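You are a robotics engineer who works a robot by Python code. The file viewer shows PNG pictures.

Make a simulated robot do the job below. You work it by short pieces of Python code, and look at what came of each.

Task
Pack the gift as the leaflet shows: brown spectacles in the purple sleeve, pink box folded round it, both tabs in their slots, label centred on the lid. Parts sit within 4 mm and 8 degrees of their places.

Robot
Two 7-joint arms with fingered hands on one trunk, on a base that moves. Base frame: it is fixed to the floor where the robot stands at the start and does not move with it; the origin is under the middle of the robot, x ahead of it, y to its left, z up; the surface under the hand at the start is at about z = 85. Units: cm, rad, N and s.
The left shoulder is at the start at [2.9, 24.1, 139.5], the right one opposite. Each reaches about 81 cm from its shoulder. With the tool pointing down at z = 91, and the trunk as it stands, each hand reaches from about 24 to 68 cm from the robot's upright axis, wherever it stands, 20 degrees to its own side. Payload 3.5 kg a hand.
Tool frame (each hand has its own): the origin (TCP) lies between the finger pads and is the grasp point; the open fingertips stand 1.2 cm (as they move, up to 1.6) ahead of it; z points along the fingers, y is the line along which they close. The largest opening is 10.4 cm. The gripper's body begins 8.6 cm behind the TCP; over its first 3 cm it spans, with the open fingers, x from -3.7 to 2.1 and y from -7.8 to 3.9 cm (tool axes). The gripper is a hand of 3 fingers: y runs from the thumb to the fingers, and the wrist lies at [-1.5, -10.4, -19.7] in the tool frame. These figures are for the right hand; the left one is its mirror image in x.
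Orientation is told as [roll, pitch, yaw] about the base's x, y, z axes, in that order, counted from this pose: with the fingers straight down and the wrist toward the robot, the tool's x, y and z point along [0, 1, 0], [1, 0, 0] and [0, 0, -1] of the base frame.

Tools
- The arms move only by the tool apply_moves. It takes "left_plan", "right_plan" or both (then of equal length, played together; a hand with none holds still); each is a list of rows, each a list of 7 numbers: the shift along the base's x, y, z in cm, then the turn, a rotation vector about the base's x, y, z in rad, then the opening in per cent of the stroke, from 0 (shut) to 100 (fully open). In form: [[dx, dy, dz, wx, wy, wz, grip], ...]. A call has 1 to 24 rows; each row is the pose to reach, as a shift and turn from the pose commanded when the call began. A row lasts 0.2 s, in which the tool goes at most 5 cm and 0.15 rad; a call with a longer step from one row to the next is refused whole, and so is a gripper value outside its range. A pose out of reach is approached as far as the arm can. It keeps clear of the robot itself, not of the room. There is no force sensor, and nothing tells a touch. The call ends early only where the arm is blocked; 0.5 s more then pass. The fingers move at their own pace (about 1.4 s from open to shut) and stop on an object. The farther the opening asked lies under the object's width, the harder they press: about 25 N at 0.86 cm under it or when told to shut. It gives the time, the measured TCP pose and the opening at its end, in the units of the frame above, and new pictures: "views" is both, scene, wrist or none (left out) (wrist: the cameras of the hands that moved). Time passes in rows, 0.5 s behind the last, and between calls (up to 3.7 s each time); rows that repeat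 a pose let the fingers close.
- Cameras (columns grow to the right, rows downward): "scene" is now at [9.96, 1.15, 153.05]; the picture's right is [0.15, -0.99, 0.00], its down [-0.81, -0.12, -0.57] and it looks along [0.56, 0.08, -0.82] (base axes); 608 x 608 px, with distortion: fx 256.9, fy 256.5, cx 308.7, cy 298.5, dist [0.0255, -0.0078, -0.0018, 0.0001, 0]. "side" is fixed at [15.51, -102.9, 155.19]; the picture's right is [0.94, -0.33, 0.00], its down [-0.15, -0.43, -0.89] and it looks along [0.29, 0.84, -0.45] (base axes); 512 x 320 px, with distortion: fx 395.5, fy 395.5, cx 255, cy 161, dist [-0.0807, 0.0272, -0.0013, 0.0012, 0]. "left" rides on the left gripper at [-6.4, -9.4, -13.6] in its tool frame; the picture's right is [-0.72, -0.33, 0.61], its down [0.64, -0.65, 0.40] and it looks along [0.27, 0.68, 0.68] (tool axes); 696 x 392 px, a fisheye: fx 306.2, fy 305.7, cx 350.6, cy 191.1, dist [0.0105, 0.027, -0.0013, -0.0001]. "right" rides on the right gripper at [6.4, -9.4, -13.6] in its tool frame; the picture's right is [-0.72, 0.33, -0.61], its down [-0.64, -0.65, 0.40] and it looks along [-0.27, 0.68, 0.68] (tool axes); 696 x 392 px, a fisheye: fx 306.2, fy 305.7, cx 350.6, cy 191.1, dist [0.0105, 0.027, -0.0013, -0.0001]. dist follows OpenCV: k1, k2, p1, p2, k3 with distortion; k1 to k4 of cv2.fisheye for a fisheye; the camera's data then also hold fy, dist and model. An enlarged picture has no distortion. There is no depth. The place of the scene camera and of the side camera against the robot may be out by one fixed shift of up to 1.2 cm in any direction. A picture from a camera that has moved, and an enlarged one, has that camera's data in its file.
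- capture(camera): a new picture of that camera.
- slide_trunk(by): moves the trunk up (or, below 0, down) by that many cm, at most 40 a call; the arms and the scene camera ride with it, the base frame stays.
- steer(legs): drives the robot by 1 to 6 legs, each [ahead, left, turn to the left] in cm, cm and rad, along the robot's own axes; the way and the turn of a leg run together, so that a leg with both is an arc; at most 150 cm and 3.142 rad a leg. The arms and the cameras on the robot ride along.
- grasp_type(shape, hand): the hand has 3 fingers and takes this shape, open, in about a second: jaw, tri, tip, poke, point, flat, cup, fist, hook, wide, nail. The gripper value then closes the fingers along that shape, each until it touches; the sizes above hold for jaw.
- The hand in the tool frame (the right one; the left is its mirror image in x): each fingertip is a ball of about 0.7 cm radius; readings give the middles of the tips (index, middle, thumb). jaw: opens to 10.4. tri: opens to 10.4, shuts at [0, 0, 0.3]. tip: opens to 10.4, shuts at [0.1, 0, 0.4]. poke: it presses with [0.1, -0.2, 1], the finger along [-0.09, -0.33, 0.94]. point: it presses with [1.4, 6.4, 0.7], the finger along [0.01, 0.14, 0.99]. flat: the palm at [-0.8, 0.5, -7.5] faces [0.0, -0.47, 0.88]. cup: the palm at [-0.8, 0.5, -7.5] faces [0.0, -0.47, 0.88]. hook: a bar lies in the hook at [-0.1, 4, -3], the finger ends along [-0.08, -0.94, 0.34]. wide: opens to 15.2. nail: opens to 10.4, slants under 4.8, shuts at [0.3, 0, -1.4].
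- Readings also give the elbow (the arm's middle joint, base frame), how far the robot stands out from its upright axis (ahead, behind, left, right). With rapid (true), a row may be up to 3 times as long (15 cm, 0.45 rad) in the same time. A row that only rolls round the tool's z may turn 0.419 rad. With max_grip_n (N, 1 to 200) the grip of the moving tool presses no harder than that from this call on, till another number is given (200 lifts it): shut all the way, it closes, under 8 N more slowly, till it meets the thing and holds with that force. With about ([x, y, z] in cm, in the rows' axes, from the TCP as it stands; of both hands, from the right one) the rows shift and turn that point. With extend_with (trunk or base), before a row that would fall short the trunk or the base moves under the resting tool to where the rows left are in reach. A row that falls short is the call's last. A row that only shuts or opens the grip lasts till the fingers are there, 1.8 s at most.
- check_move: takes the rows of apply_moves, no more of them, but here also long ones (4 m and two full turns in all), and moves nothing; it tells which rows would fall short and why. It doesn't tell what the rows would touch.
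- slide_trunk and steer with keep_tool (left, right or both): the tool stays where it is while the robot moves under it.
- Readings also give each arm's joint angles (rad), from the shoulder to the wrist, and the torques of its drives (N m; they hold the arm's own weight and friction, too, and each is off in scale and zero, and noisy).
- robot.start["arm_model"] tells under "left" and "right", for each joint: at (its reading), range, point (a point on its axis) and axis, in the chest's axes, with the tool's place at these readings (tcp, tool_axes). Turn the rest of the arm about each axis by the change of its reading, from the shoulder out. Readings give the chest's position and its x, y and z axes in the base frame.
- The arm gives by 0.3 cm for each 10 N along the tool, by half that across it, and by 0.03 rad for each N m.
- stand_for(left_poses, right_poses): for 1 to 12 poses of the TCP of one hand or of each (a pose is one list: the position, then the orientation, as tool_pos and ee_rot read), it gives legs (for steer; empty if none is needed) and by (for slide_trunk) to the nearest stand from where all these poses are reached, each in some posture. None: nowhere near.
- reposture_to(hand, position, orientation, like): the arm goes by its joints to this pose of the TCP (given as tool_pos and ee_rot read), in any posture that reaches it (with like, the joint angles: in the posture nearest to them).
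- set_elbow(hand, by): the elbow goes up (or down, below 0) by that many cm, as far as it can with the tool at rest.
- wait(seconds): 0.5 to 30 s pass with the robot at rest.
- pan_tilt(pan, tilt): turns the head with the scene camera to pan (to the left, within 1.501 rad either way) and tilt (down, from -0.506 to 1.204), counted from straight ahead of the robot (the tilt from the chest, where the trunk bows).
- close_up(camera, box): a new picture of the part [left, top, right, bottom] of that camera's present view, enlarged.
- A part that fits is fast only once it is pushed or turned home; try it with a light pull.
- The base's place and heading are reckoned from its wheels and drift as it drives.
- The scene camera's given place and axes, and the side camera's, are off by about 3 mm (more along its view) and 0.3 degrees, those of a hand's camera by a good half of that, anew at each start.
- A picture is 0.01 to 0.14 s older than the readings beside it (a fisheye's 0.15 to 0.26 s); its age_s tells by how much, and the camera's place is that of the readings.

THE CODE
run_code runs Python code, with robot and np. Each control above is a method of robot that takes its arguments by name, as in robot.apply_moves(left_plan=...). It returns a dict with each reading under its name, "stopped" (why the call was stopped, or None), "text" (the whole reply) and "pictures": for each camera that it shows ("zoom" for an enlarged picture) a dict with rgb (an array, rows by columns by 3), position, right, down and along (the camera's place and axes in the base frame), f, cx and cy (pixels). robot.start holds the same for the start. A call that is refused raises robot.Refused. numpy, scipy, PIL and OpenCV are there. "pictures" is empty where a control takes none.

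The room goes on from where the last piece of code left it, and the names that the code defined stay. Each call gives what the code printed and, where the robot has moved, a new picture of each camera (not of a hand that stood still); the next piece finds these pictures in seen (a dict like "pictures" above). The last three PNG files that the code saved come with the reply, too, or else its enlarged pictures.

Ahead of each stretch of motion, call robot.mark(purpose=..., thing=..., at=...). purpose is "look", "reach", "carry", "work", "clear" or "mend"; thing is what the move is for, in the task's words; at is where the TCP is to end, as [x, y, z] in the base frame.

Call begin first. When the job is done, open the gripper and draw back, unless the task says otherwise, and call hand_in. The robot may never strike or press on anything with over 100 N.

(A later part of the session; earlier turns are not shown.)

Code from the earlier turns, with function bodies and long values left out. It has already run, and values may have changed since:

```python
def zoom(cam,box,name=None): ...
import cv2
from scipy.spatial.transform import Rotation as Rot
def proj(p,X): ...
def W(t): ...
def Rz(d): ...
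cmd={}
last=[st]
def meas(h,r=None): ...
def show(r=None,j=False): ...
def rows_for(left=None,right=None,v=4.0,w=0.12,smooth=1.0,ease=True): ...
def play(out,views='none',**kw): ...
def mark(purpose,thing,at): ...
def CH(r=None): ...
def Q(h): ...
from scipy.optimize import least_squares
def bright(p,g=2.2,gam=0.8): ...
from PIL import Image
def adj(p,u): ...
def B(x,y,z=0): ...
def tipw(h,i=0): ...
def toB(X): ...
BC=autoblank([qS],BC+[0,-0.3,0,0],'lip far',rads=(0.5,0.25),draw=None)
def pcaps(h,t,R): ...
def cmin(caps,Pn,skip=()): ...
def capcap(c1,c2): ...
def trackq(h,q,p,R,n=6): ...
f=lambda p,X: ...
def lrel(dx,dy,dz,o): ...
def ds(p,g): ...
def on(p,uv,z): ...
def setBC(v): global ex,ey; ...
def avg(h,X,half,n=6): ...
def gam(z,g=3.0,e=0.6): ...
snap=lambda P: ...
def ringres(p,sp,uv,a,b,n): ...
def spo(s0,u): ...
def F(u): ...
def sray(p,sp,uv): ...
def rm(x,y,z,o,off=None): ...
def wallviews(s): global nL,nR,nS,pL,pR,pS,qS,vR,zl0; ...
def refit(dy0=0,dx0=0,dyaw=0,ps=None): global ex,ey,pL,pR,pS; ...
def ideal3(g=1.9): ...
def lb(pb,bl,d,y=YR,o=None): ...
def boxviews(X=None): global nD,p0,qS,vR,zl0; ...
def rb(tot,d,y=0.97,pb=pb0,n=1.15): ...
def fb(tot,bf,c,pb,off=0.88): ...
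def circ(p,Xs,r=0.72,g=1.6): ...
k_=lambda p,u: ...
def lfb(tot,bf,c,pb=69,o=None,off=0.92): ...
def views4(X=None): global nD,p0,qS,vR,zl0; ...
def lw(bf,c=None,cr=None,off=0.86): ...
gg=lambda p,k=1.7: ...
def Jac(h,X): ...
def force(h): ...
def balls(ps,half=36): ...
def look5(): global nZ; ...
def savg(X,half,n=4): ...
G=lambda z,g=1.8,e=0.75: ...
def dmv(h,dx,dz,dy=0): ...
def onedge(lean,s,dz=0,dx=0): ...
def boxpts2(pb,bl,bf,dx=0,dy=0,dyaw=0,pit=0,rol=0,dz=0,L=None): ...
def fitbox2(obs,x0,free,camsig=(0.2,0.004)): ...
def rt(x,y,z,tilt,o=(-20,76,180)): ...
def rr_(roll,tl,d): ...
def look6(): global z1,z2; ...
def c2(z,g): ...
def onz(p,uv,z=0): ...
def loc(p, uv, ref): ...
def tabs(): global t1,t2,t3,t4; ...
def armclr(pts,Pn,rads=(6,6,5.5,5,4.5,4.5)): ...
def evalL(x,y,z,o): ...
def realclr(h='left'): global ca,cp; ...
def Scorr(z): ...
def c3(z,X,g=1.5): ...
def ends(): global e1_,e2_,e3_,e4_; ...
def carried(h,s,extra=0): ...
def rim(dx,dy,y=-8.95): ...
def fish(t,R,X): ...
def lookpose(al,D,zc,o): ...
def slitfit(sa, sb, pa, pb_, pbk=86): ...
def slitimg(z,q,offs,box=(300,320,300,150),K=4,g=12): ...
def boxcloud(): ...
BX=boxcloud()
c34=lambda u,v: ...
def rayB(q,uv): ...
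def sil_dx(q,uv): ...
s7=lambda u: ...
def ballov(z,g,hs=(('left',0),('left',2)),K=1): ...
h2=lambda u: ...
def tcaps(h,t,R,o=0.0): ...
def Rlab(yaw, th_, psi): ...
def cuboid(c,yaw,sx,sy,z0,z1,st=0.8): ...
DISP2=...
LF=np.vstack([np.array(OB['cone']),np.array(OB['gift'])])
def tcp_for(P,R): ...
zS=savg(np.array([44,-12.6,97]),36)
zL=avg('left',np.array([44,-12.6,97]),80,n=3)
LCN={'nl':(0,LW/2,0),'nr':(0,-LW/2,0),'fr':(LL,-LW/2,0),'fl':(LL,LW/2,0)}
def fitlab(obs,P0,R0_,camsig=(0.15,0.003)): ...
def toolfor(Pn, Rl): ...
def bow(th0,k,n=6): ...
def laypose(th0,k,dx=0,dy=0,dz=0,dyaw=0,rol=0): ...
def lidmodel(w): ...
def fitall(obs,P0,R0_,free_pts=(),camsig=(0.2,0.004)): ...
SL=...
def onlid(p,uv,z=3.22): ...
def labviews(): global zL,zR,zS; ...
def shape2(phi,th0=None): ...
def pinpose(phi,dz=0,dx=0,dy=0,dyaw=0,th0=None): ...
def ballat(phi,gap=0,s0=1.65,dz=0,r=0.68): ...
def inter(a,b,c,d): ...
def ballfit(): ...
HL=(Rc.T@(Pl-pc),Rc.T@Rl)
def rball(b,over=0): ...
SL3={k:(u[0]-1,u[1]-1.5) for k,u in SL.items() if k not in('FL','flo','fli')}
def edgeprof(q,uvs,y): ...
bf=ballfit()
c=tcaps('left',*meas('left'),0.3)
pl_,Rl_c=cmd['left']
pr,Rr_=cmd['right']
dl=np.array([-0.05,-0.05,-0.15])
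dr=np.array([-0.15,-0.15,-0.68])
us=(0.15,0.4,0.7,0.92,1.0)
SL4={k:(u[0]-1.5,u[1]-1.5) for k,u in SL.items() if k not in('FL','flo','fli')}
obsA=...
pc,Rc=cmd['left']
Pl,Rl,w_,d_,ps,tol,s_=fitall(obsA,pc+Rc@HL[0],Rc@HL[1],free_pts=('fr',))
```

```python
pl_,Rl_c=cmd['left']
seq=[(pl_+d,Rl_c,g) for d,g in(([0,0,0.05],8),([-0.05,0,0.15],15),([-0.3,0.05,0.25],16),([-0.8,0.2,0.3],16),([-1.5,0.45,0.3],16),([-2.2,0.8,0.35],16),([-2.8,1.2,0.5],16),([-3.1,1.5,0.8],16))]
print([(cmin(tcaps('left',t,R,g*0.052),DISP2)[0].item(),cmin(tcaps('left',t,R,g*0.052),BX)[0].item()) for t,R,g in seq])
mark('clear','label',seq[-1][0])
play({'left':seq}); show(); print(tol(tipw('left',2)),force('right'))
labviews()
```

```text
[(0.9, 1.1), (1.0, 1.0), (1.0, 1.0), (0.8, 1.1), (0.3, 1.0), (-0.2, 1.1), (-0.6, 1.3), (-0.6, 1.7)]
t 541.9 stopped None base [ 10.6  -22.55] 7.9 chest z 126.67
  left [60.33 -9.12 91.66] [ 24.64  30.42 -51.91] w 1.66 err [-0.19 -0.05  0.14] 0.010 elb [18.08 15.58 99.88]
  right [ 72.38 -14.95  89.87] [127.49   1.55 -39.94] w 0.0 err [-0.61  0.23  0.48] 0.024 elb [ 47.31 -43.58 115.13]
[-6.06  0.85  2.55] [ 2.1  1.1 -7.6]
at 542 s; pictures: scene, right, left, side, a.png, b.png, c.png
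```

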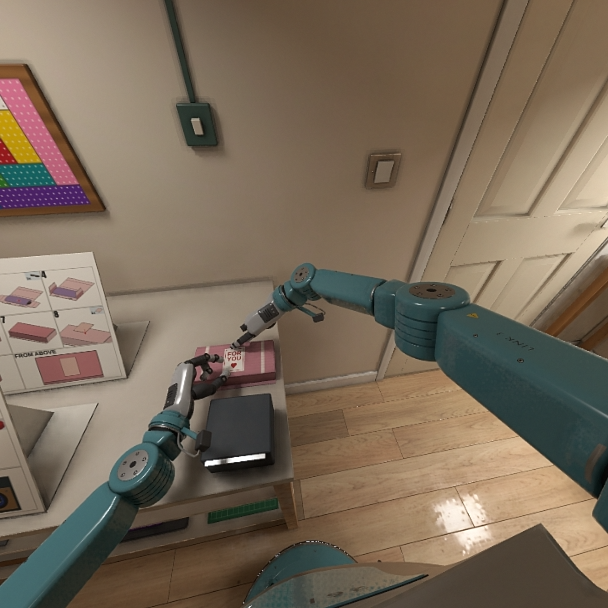

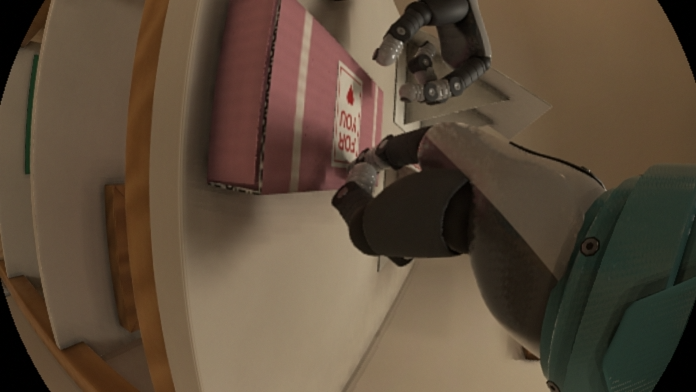

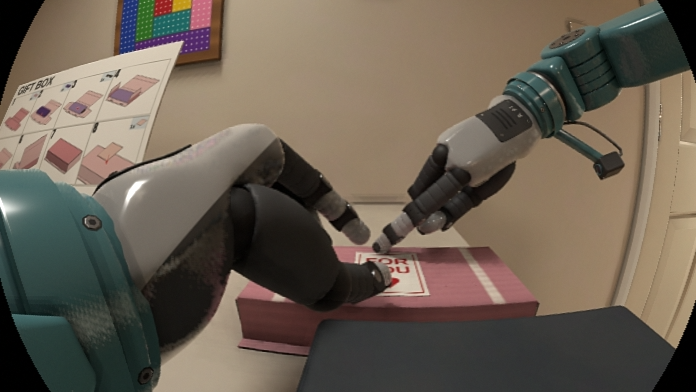

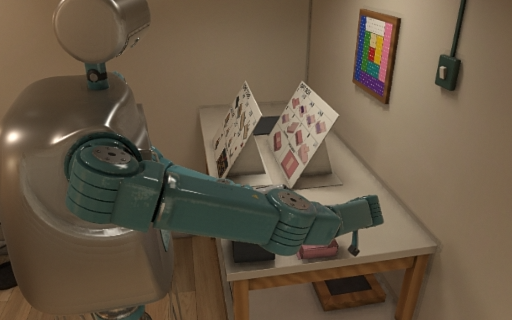

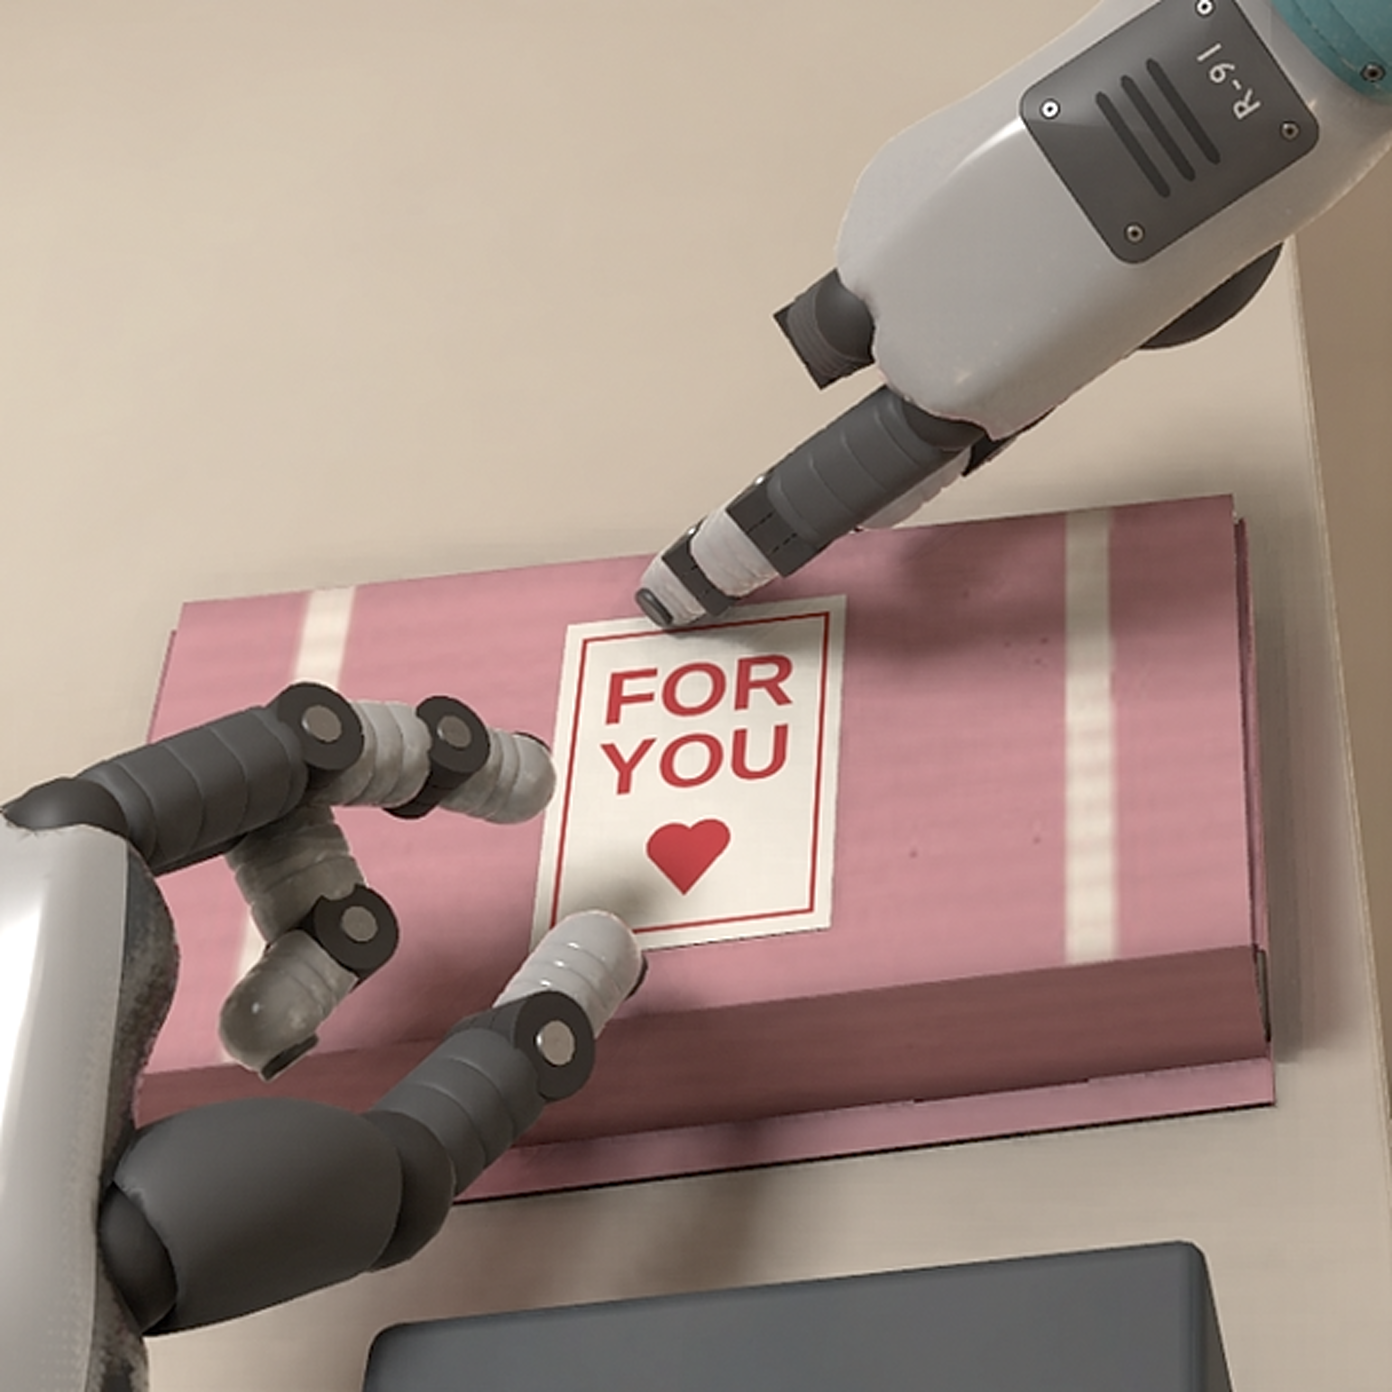

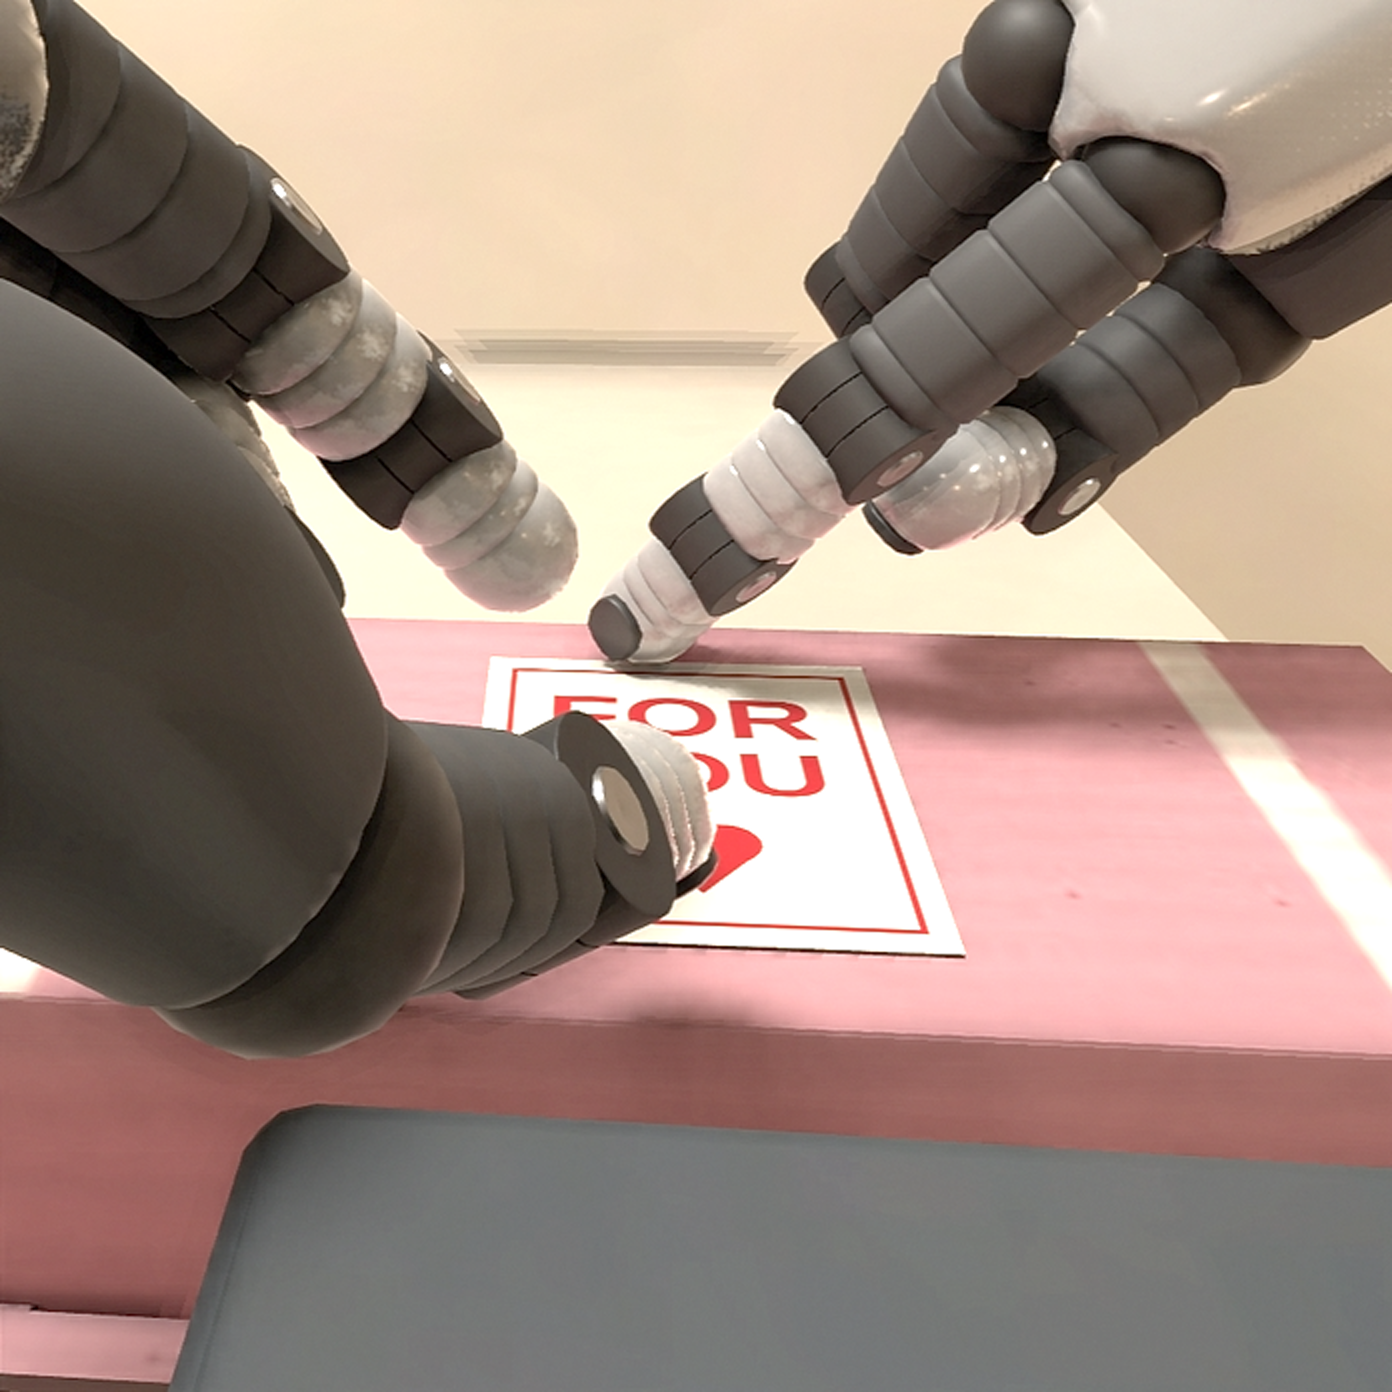

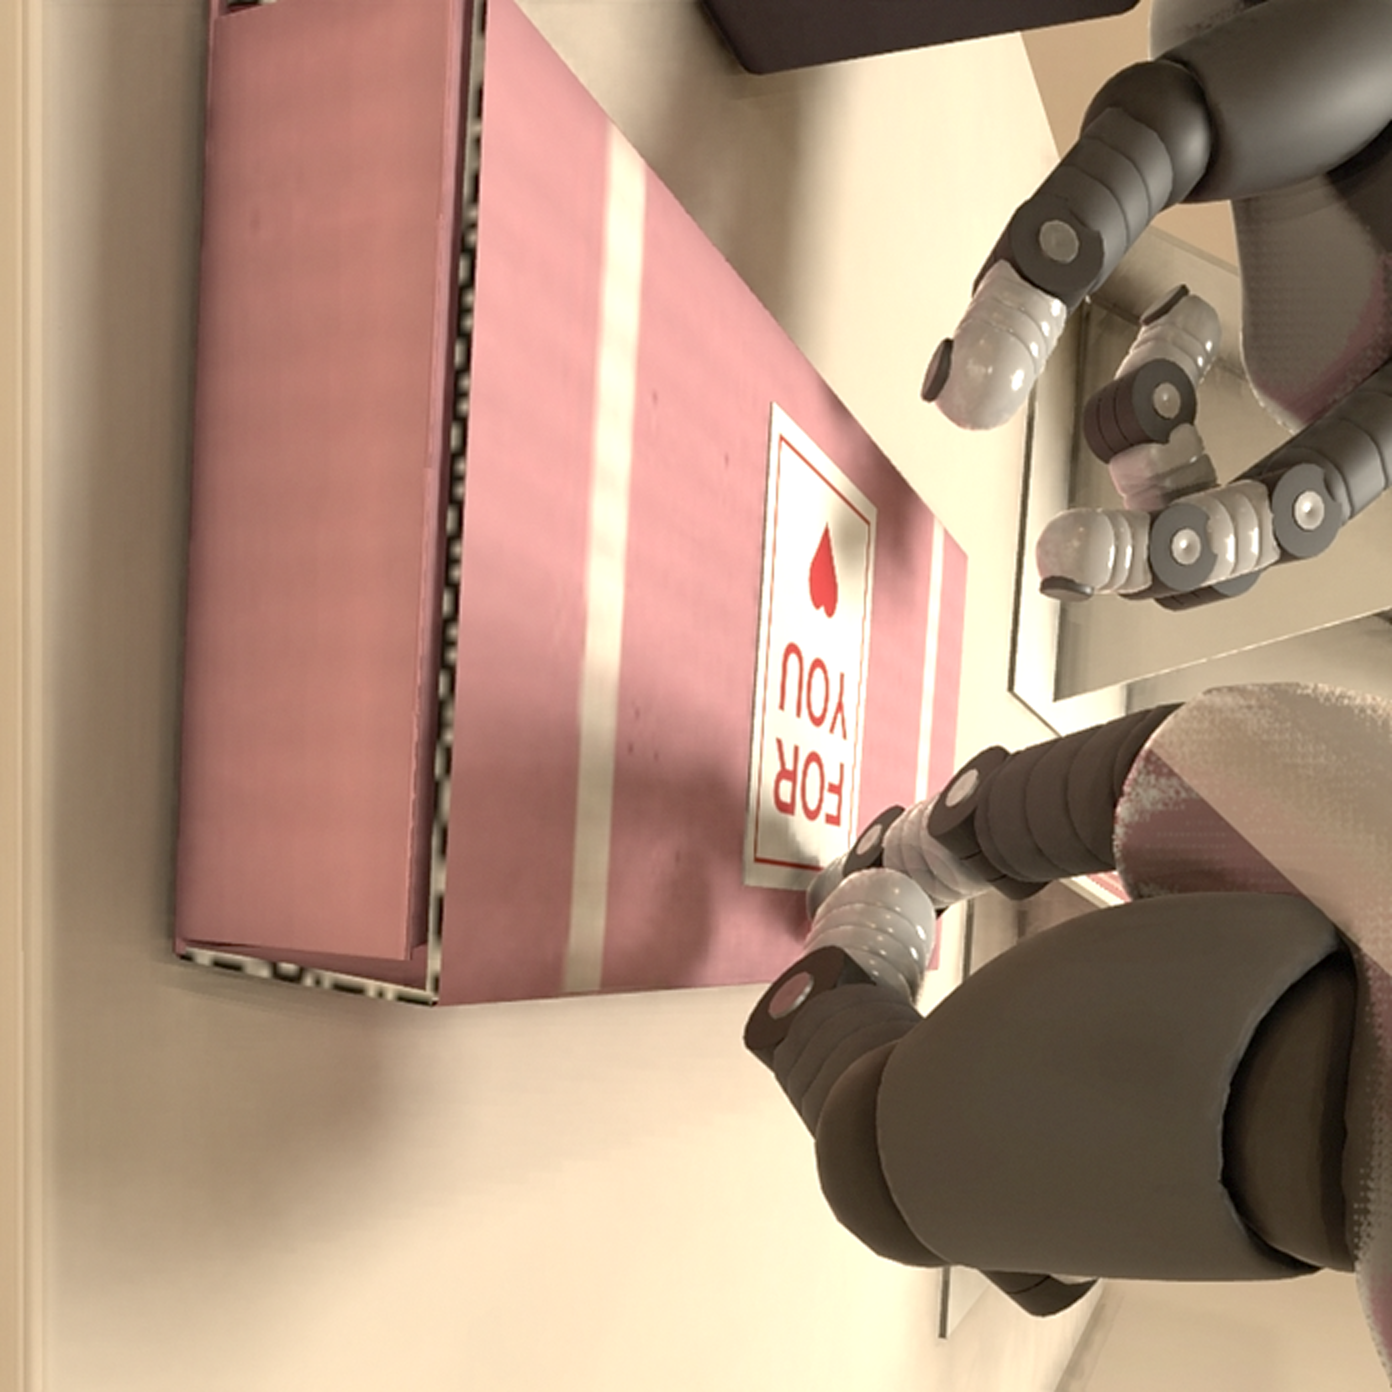

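```python
obsA=[(zS,{'BL':(183,603),'BR':(1232,493),'FR':(1253,945),'blo':(305,590),'bli':(357,585),'bri':(1066,512),'bro':(1111,506),'fri':(1066,963),'fro':(1116,958),'fl':(567,626),'fr':(846,595),'nr':(831,928)}),
      (zL,{'BR':(1363,646),'bri':(1138,641),'bro':(1199,642),'fl':(490,656),'fr':(862,668),'nr':(965,955)}),
      (zR,{'BR':(438,1005),'FL':(968,558),'bro':(564,993),'bri':(602,991),'fro':(611,122),'fri':(646,165),'fli':(934,515),'flo':(944,527),'fr':(745,884),'nr':(773,403),'nl':(877,510)})]
def fitall2(obs,P0,R0_,w0,camsig=(0.2,0.004)):
    n=14
    def un(u):
        w=w0+u[6:12]; d=lidmodel(w); P=P0+u[:3]; R=Rot.from_rotvec(u[3:6]).as_matrix()@R0_
        for k in LCN: d[k]=P+R@(np.array(LCN[k])*[1+u[12],1+u[13],1])
        return P,R,w,d,[adj(p,u[n+6*i:n+6+6*i]) for i,(p,_) in enumerate(obs)]
    def F(u):
        P,R,w,d,ps=un(u); o=[]
        for p,(_,ob) in zip(ps,obs):
            X=W(np.array([d[k] for k in ob])); uv=np.array([(np.array(v)+.5)*p['rgb'].shape[1]/1392-.5 for v in ob.values()])
            o.append(((proj(p,X)-uv)*np.linalg.norm(X-p['position'],axis=1)[:,None]/p['f']/0.035).ravel())
        return np.concatenate(o+[(u[n:].reshape(-1,6)/np.repeat(camsig,3)).ravel(),u[:n]/np.r_[[5]*3,[1]*3,[0.2,1,1,2,2,5],0.03,0.03]])
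    s=least_squares(F,np.zeros(n+6*len(obs))+1e-6,x_scale='jac'); P,R,w,d,ps=un(s.x); m=sum(2*len(o[1]) for o in obs)
    print('max res %.2f rms %.3f'%(abs(s.fun[:m]).max()*0.035,s.fun[:m].std()*0.035),'lid',w.round(2),'cams',s.x[n:].reshape(-1,6)[:,:3].round(2).tolist())
    tol=lambda X:Rz(-w[5])@(toB(X)-[w[3],w[4],3.2])
    for k in LCN: print(' ',k,tol(d[k]))
    print('centre',np.mean([tol(d[k]) for k in LCN],0),'ypr',Rot.from_matrix(Rz(-BC[3]-w[5])@R).as_euler('ZYX',degrees=True).round(1))
    return P,R,w,d,ps,tol,s
Pl,Rl,w_,d_,ps,tol,s_=fitall2(obsA,B(-4,0,3.25),Rz(BC[3]-2),np.array([4.87,6.57,7.42,-0.4,0,-2]))
z=robot.capture(camera='scene')['pictures']['scene']; z1_=savg(np.array([47,-9,93]),60)
print([onz(z1_,u,92.35-BC[2]) for u in((0,0),)] and '')
Image.fromarray(cv2.resize(gam(z1_,1.6,0.75),(1216,1216),interpolation=cv2.INTER_CUBIC)).save('a.png')
z2_=zoom('right',[300,0,500,110]); Image.fromarray(bright(z2_,2.2)).save('b.png')
```

```text
max res 0.06 rms 0.018 lid [ 4.87  6.57  7.44 -0.41  0.19 -2.49] cams [[-0.05, 0.06, 0.09], [-0.05, 0.25, -0.05], [0.1, -0.31, -0.15]]
  nl [-3.71  2.48  0.1 ]
  nr [-3.67 -2.58  0.07]
  fr [ 3.37 -2.52  0.08]
  fl [3.33 2.54 0.11]
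centre [-0.17 -0.02  0.09] ypr [ 0.5 -0.1  0.3]
at 542 s; pictures: a.png, b.png
```

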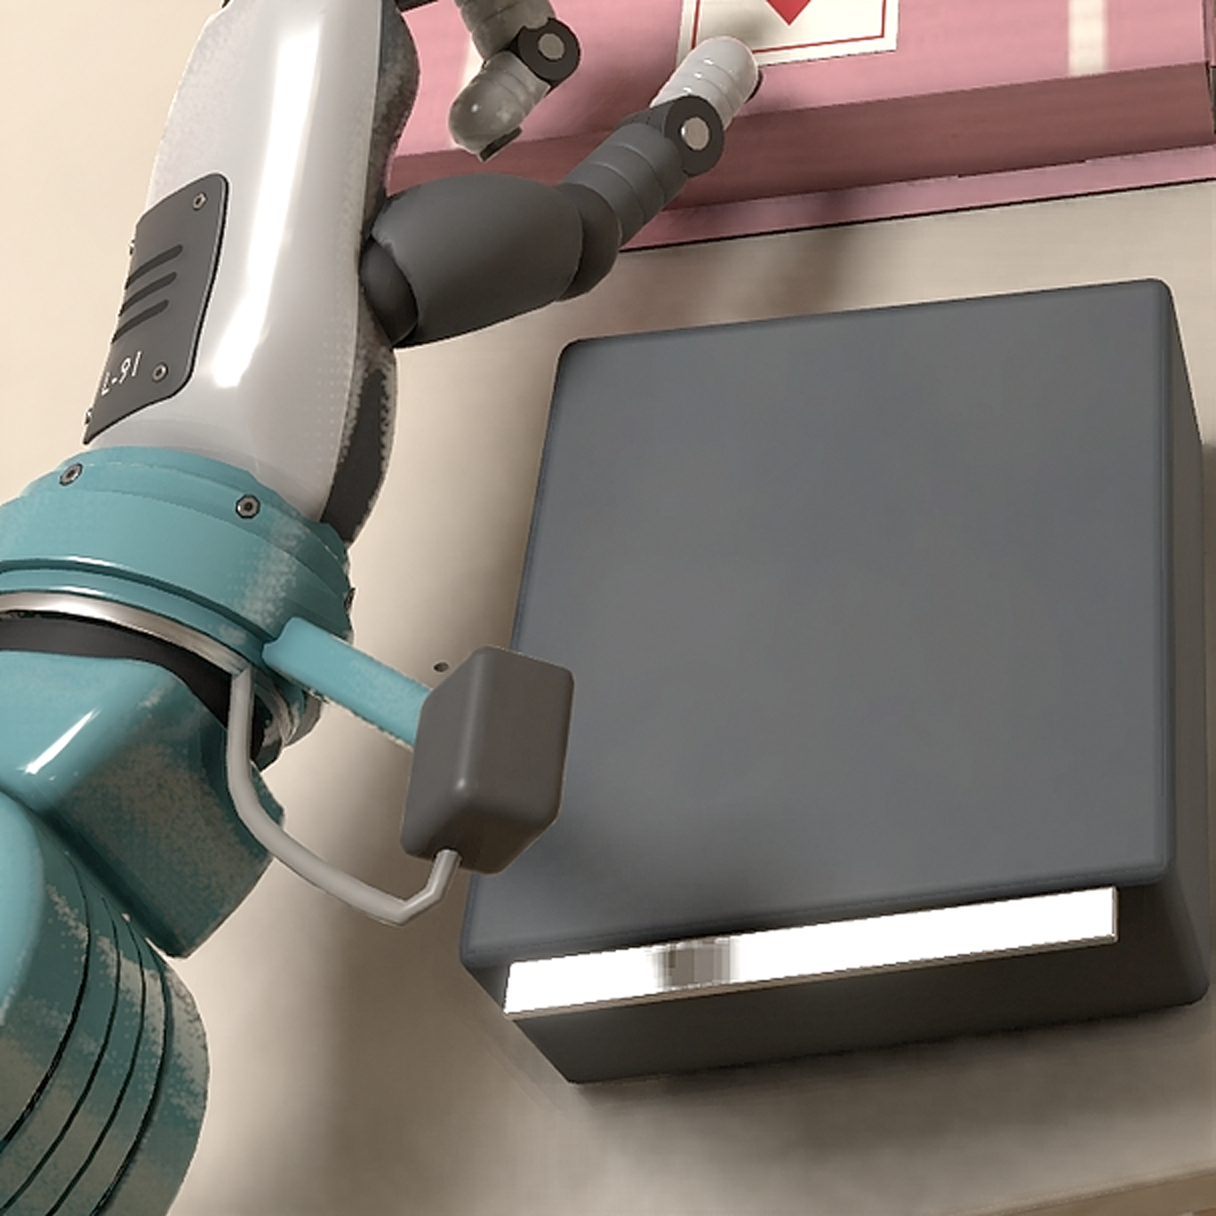

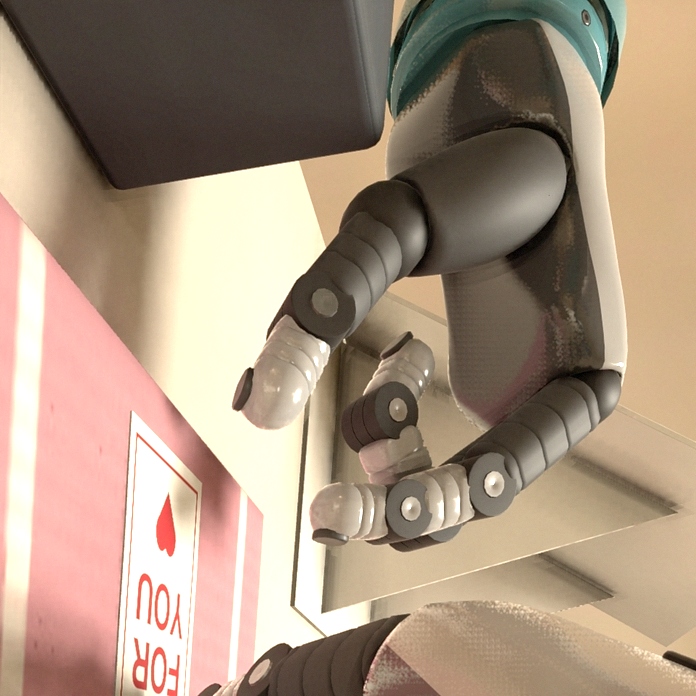

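```python
ballnom=B(3.13,-0.2,3.41)            # unloaded ball place for the present right command (fitted frame)
offB=cmd['right'][0]-ballnom; Rr_=cmd['right'][1]
lidc=B(w_[3],w_[4],0); lyaw=BC[3]+w_[5]
LP=lambda x,y,z:lidc+Rz(lyaw)@[x,y,0]+[0,0,3.2+z]
hd=Rz(50)@[1,0,0]
def dab(x,y): 
    c=LP(x,y,0.8)+offB
    return [c+[0,0,0.55],c+[0,0,-0.2]-0.06*hd,c+[0,0,-0.55]-0.18*hd,c+[0,0,-0.65]-0.2*hd,c+[0,0,0.4]]
PTS=[(-0.17,0),(2.2,1.7),(-0.17,1.7),(-2.55,1.7),(-2.55,0),(-2.55,-1.7),(-0.17,-1.7),(2.2,-1.7)]
pr=cmd['right'][0]; seqR=[pr+[0.05,0.05,0.5],pr+[0,0.05,1.3],(pr+dab(*PTS[0])[0])/2+[0,0,0.8]]+[p for xy in PTS for p in dab(*xy)]
pl_,Rl_c=cmd['left']; pE=np.array([54.5,-1.0,101.0]); 
outL=rows_for(left=[(pl_+[-0.6,1.2,2.5],Rl_c,25),(pE,Rl_c,100)],v=2.6,smooth=1.0)['left']; print(len(outL),len(seqR))
cp,ca=CH(); q=Q('left')
for i,(t,R,g) in enumerate(outL):
    q,e,m,pts,_=trackq('left',q,t,R,n=1); c=tcaps('left',t,R,g*0.052); print(t.round(1),cmin(c,DISP2)[0],cmin(c,BX)[0],cmin(c,LF)[0],armclr(pts,LF),capcap(c,pcaps('right',seqR[i],Rr_))[0])
cl=tcaps('left',pE,Rl_c,5.2)
for xy in PTS:
    c=pcaps('right',dab(*xy)[3],Rr_); print(xy,cmin(c,DISP2),cmin(c[1:],BX),capcap(c,cl)[0])
```

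```text
8 43
[60.3 -8.7 92.2] -0.4 2.3 17.0 14.7 4.6
[59.8 -7.9 93.4] 0.5 3.6 16.5 14.6 5.5
[58.9 -6.7 95.1] 1.4 5.4 15.7 14.6 6.2
[57.9 -5.3 96.6] 2.0 7.3 14.8 14.4 7.5
[56.8 -3.9 98.1] 2.9 9.2 14.0 13.7 9.6
[55.7 -2.5 99.5] 4.2 11.1 13.2 13.3 11.8
[ 54.9  -1.5 100.5] 5.2 12.5 12.3 13.1 13.2
[ 54.5  -1.  101. ] 5.7 13.2 11.9 13.1 13.9
(-0.17, 0) (np.float64(7.8), 'index2') (np.float64(1.3), 'th1') 13.9
(2.2, 1.7) (np.float64(10.0), 'index2') (np.float64(1.3), 'th1') 14.0
(-0.17, 1.7) (np.float64(7.8), 'index2') (np.float64(1.3), 'th1') 12.8
(-2.55, 1.7) (np.float64(5.6), 'index2') (np.float64(1.3), 'th1') 11.0
(-2.55, 0) (np.float64(5.6), 'index2') (np.float64(1.3), 'th1') 12.3
(-2.55, -1.7) (np.float64(5.7), 'index2') (np.float64(1.3), 'th1') 13.6
(-0.17, -1.7) (np.float64(7.8), 'index2') (np.float64(1.4), 'th1') 15.1
(2.2, -1.7) (np.float64(10.1), 'index2') (np.float64(1.3), 'th1') 16.8
at 542 s; pictures: none, as the robot has not moved
```

```python
mark('work','label',seqR[6])
play({'left':outL[:7],'right':[(p,Rr_,100) for p in seqR[:7]]}); show(); print(force('right'),last[0]['right_fingertips'][0],tol(tipw('right')))
z=savg(B(0,0,3),45); Image.fromarray(cv2.resize(gam(z,1.4,0.75),(1000,1000),interpolation=cv2.INTER_CUBIC)).save('a.png')
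```

```text
t 543.8 stopped None base [ 10.6  -22.55] 7.9 chest z 126.67
  left [ 54.83  -1.43 100.6 ] [ 24.07  30.31 -51.97] w 8.33 err [-0.06  0.06  0.1 ] 0.007 elb [ 13.94  26.19 107.9 ]
  right [ 68.89 -14.79  89.79] [127.09   1.09 -39.99] w 9.62 err [-0.26  0.19  0.46] 0.016 elb [ 47.28 -48.31 115.09]
[-1.2  1.1 -6. ] [1.29, 6.31, -0.01] [-0.35  0.22  0.93]
at 544 s; pictures: scene, right, left, side, a.png
```

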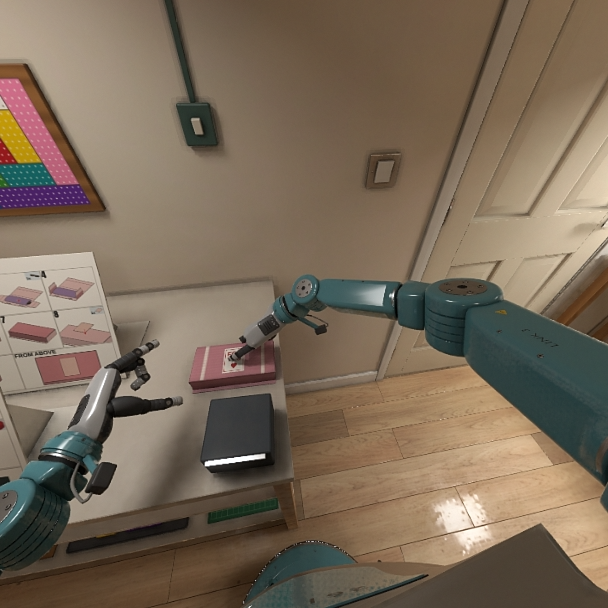

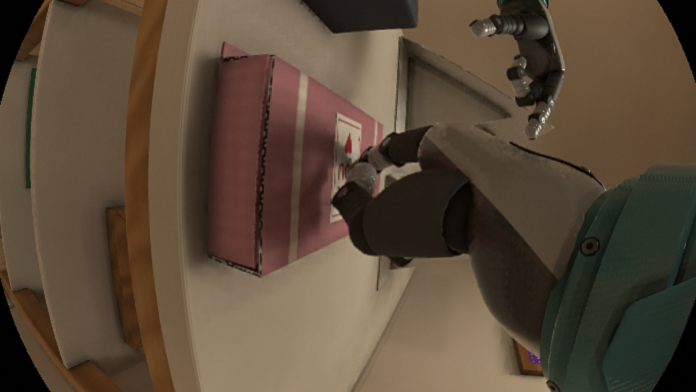

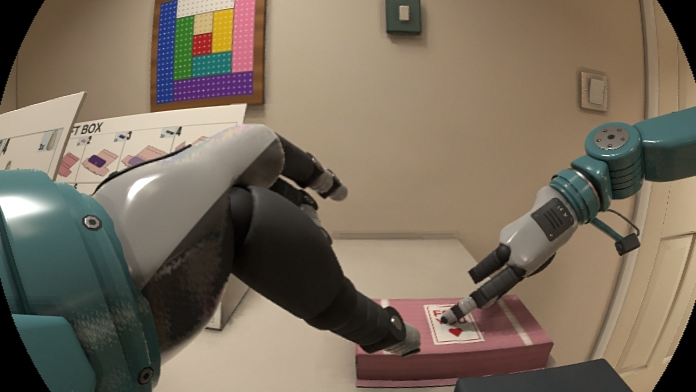

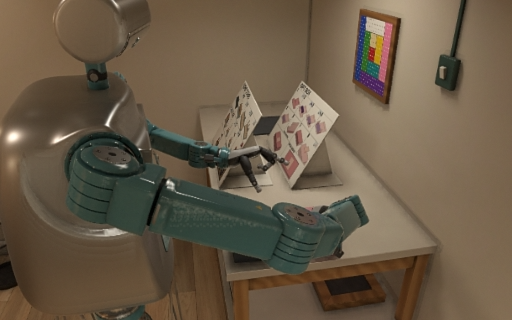

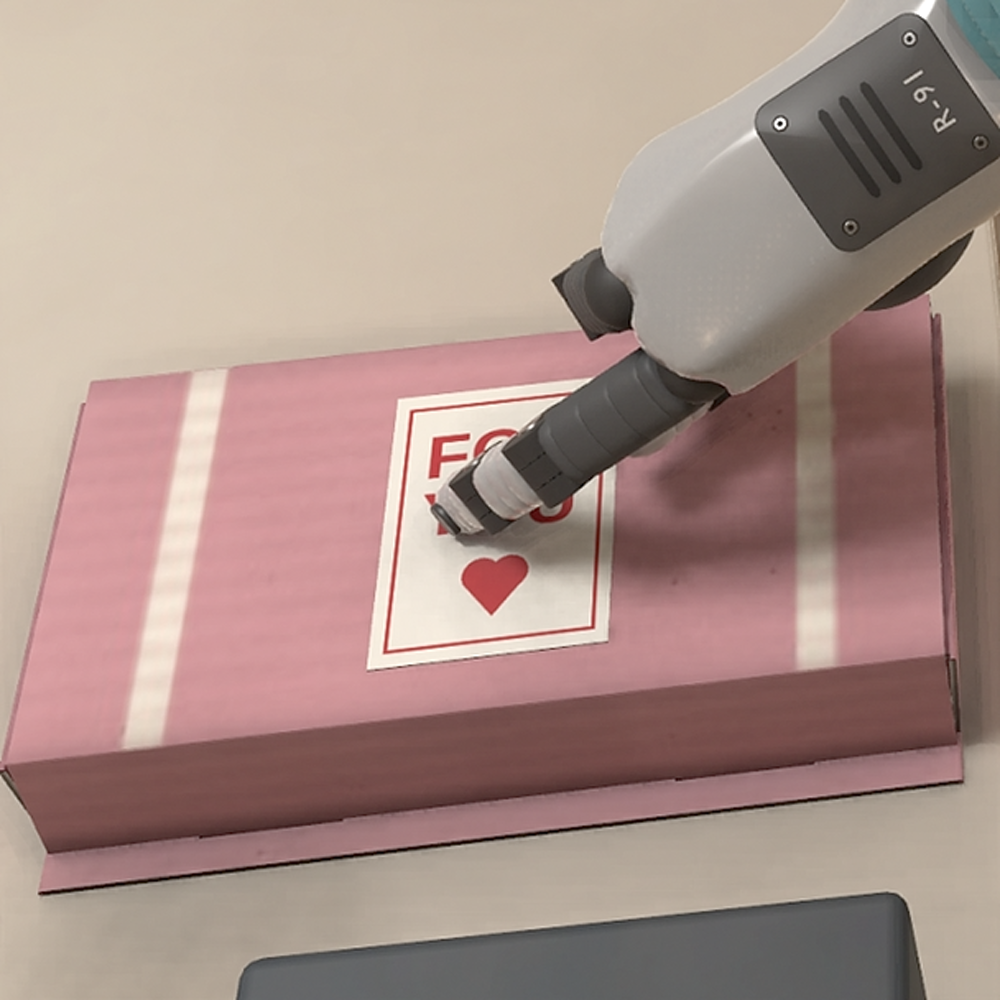

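```python
rest=seqR[7:-1]
mark('work','label',rest[-1])
# split between two presses so that the pause falls on a press
play({'right':[(p,Rr_,100) for p in rest[:20]]}); print(force('right'),tol(tipw('right')))
play({'right':[(p,Rr_,100) for p in rest[20:]]}); show(); print(force('right'),tol(tipw('right')))
z=savg(B(0,0,3),48); Image.fromarray(cv2.resize(gam(z,1.4,0.75),(1000,1000),interpolation=cv2.INTER_CUBIC)).save('a.png')
```

```text
[-0.   1.4 -5.8] [-2.87  0.18  0.84]
t 552.1 stopped None base [ 10.6  -22.55] 7.9 chest z 126.64
  left [ 54.85  -1.42 100.63] [ 24.18  30.37 -51.97] w 9.25 err [-0.04  0.08  0.13] 0.007 elb [ 14.1   25.84 107.72]
  right [ 71.08 -16.61  89.75] [127.37   1.09 -39.82] w 9.62 err [-0.38  0.14  0.42] 0.016 elb [ 47.02 -47.69 114.68]
[-0.2  2.5 -5.8] [ 1.93 -1.42  0.88]
at 552 s; pictures: scene, right, side, a.png
```

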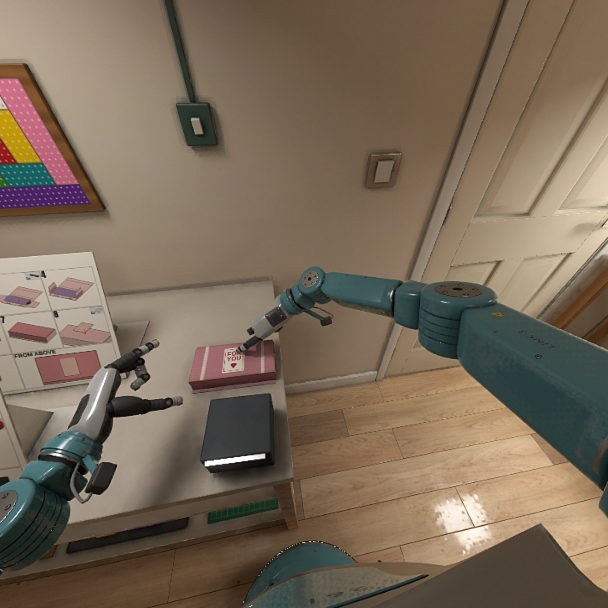

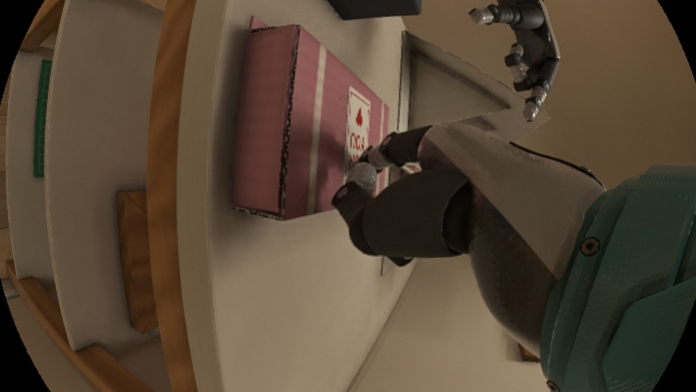

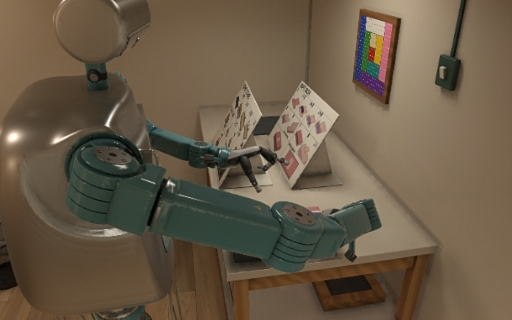

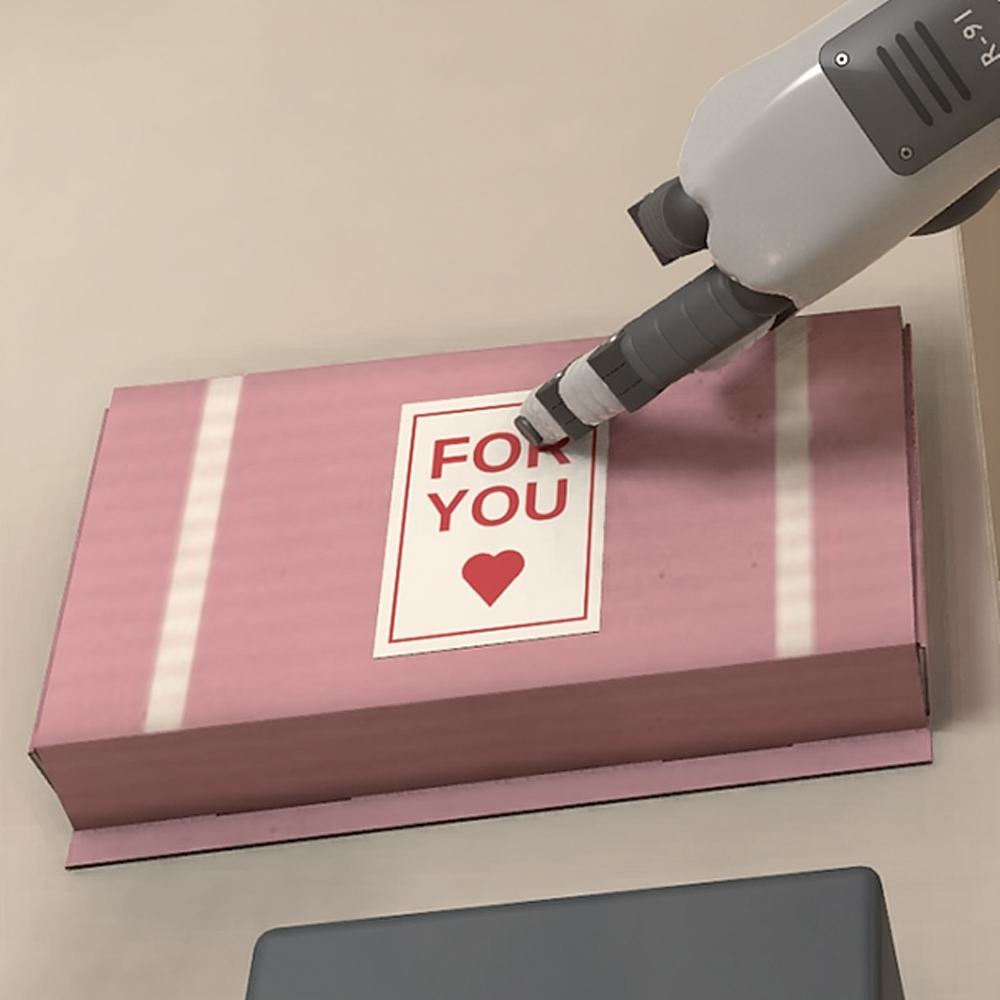

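```python
s10=608/1000
vR=avg('right',B(0,-6,2),150,n=2); Image.fromarray(cv2.resize(gam(vR,2.0,0.75),(1392,1392),interpolation=cv2.INTER_CUBIC)).save('c.png')
obs=[(z,{'lipL':(66,868),'lipR':(932,762),'fL':(34,749),'fR':(917,643),'lR':(900,305),'lL':(114,388)},s10)]
v,ps_2=fitbox2(obs,dict(pb=86,bl=94.3,bf=85,dx=-0.6,dyaw=-2.5),['pb','dx','dy','dyaw'])
```

```text
{'pb': 86.1, 'dx': -0.75, 'dy': 0.1, 'dyaw': -2.63} res cm [ 0.02 -0.03 -0.03 -0.03  0.   -0.03 -0.01  0.    0.07  0.04 -0.06  0.06]
at 552 s; pictures: c.png
```

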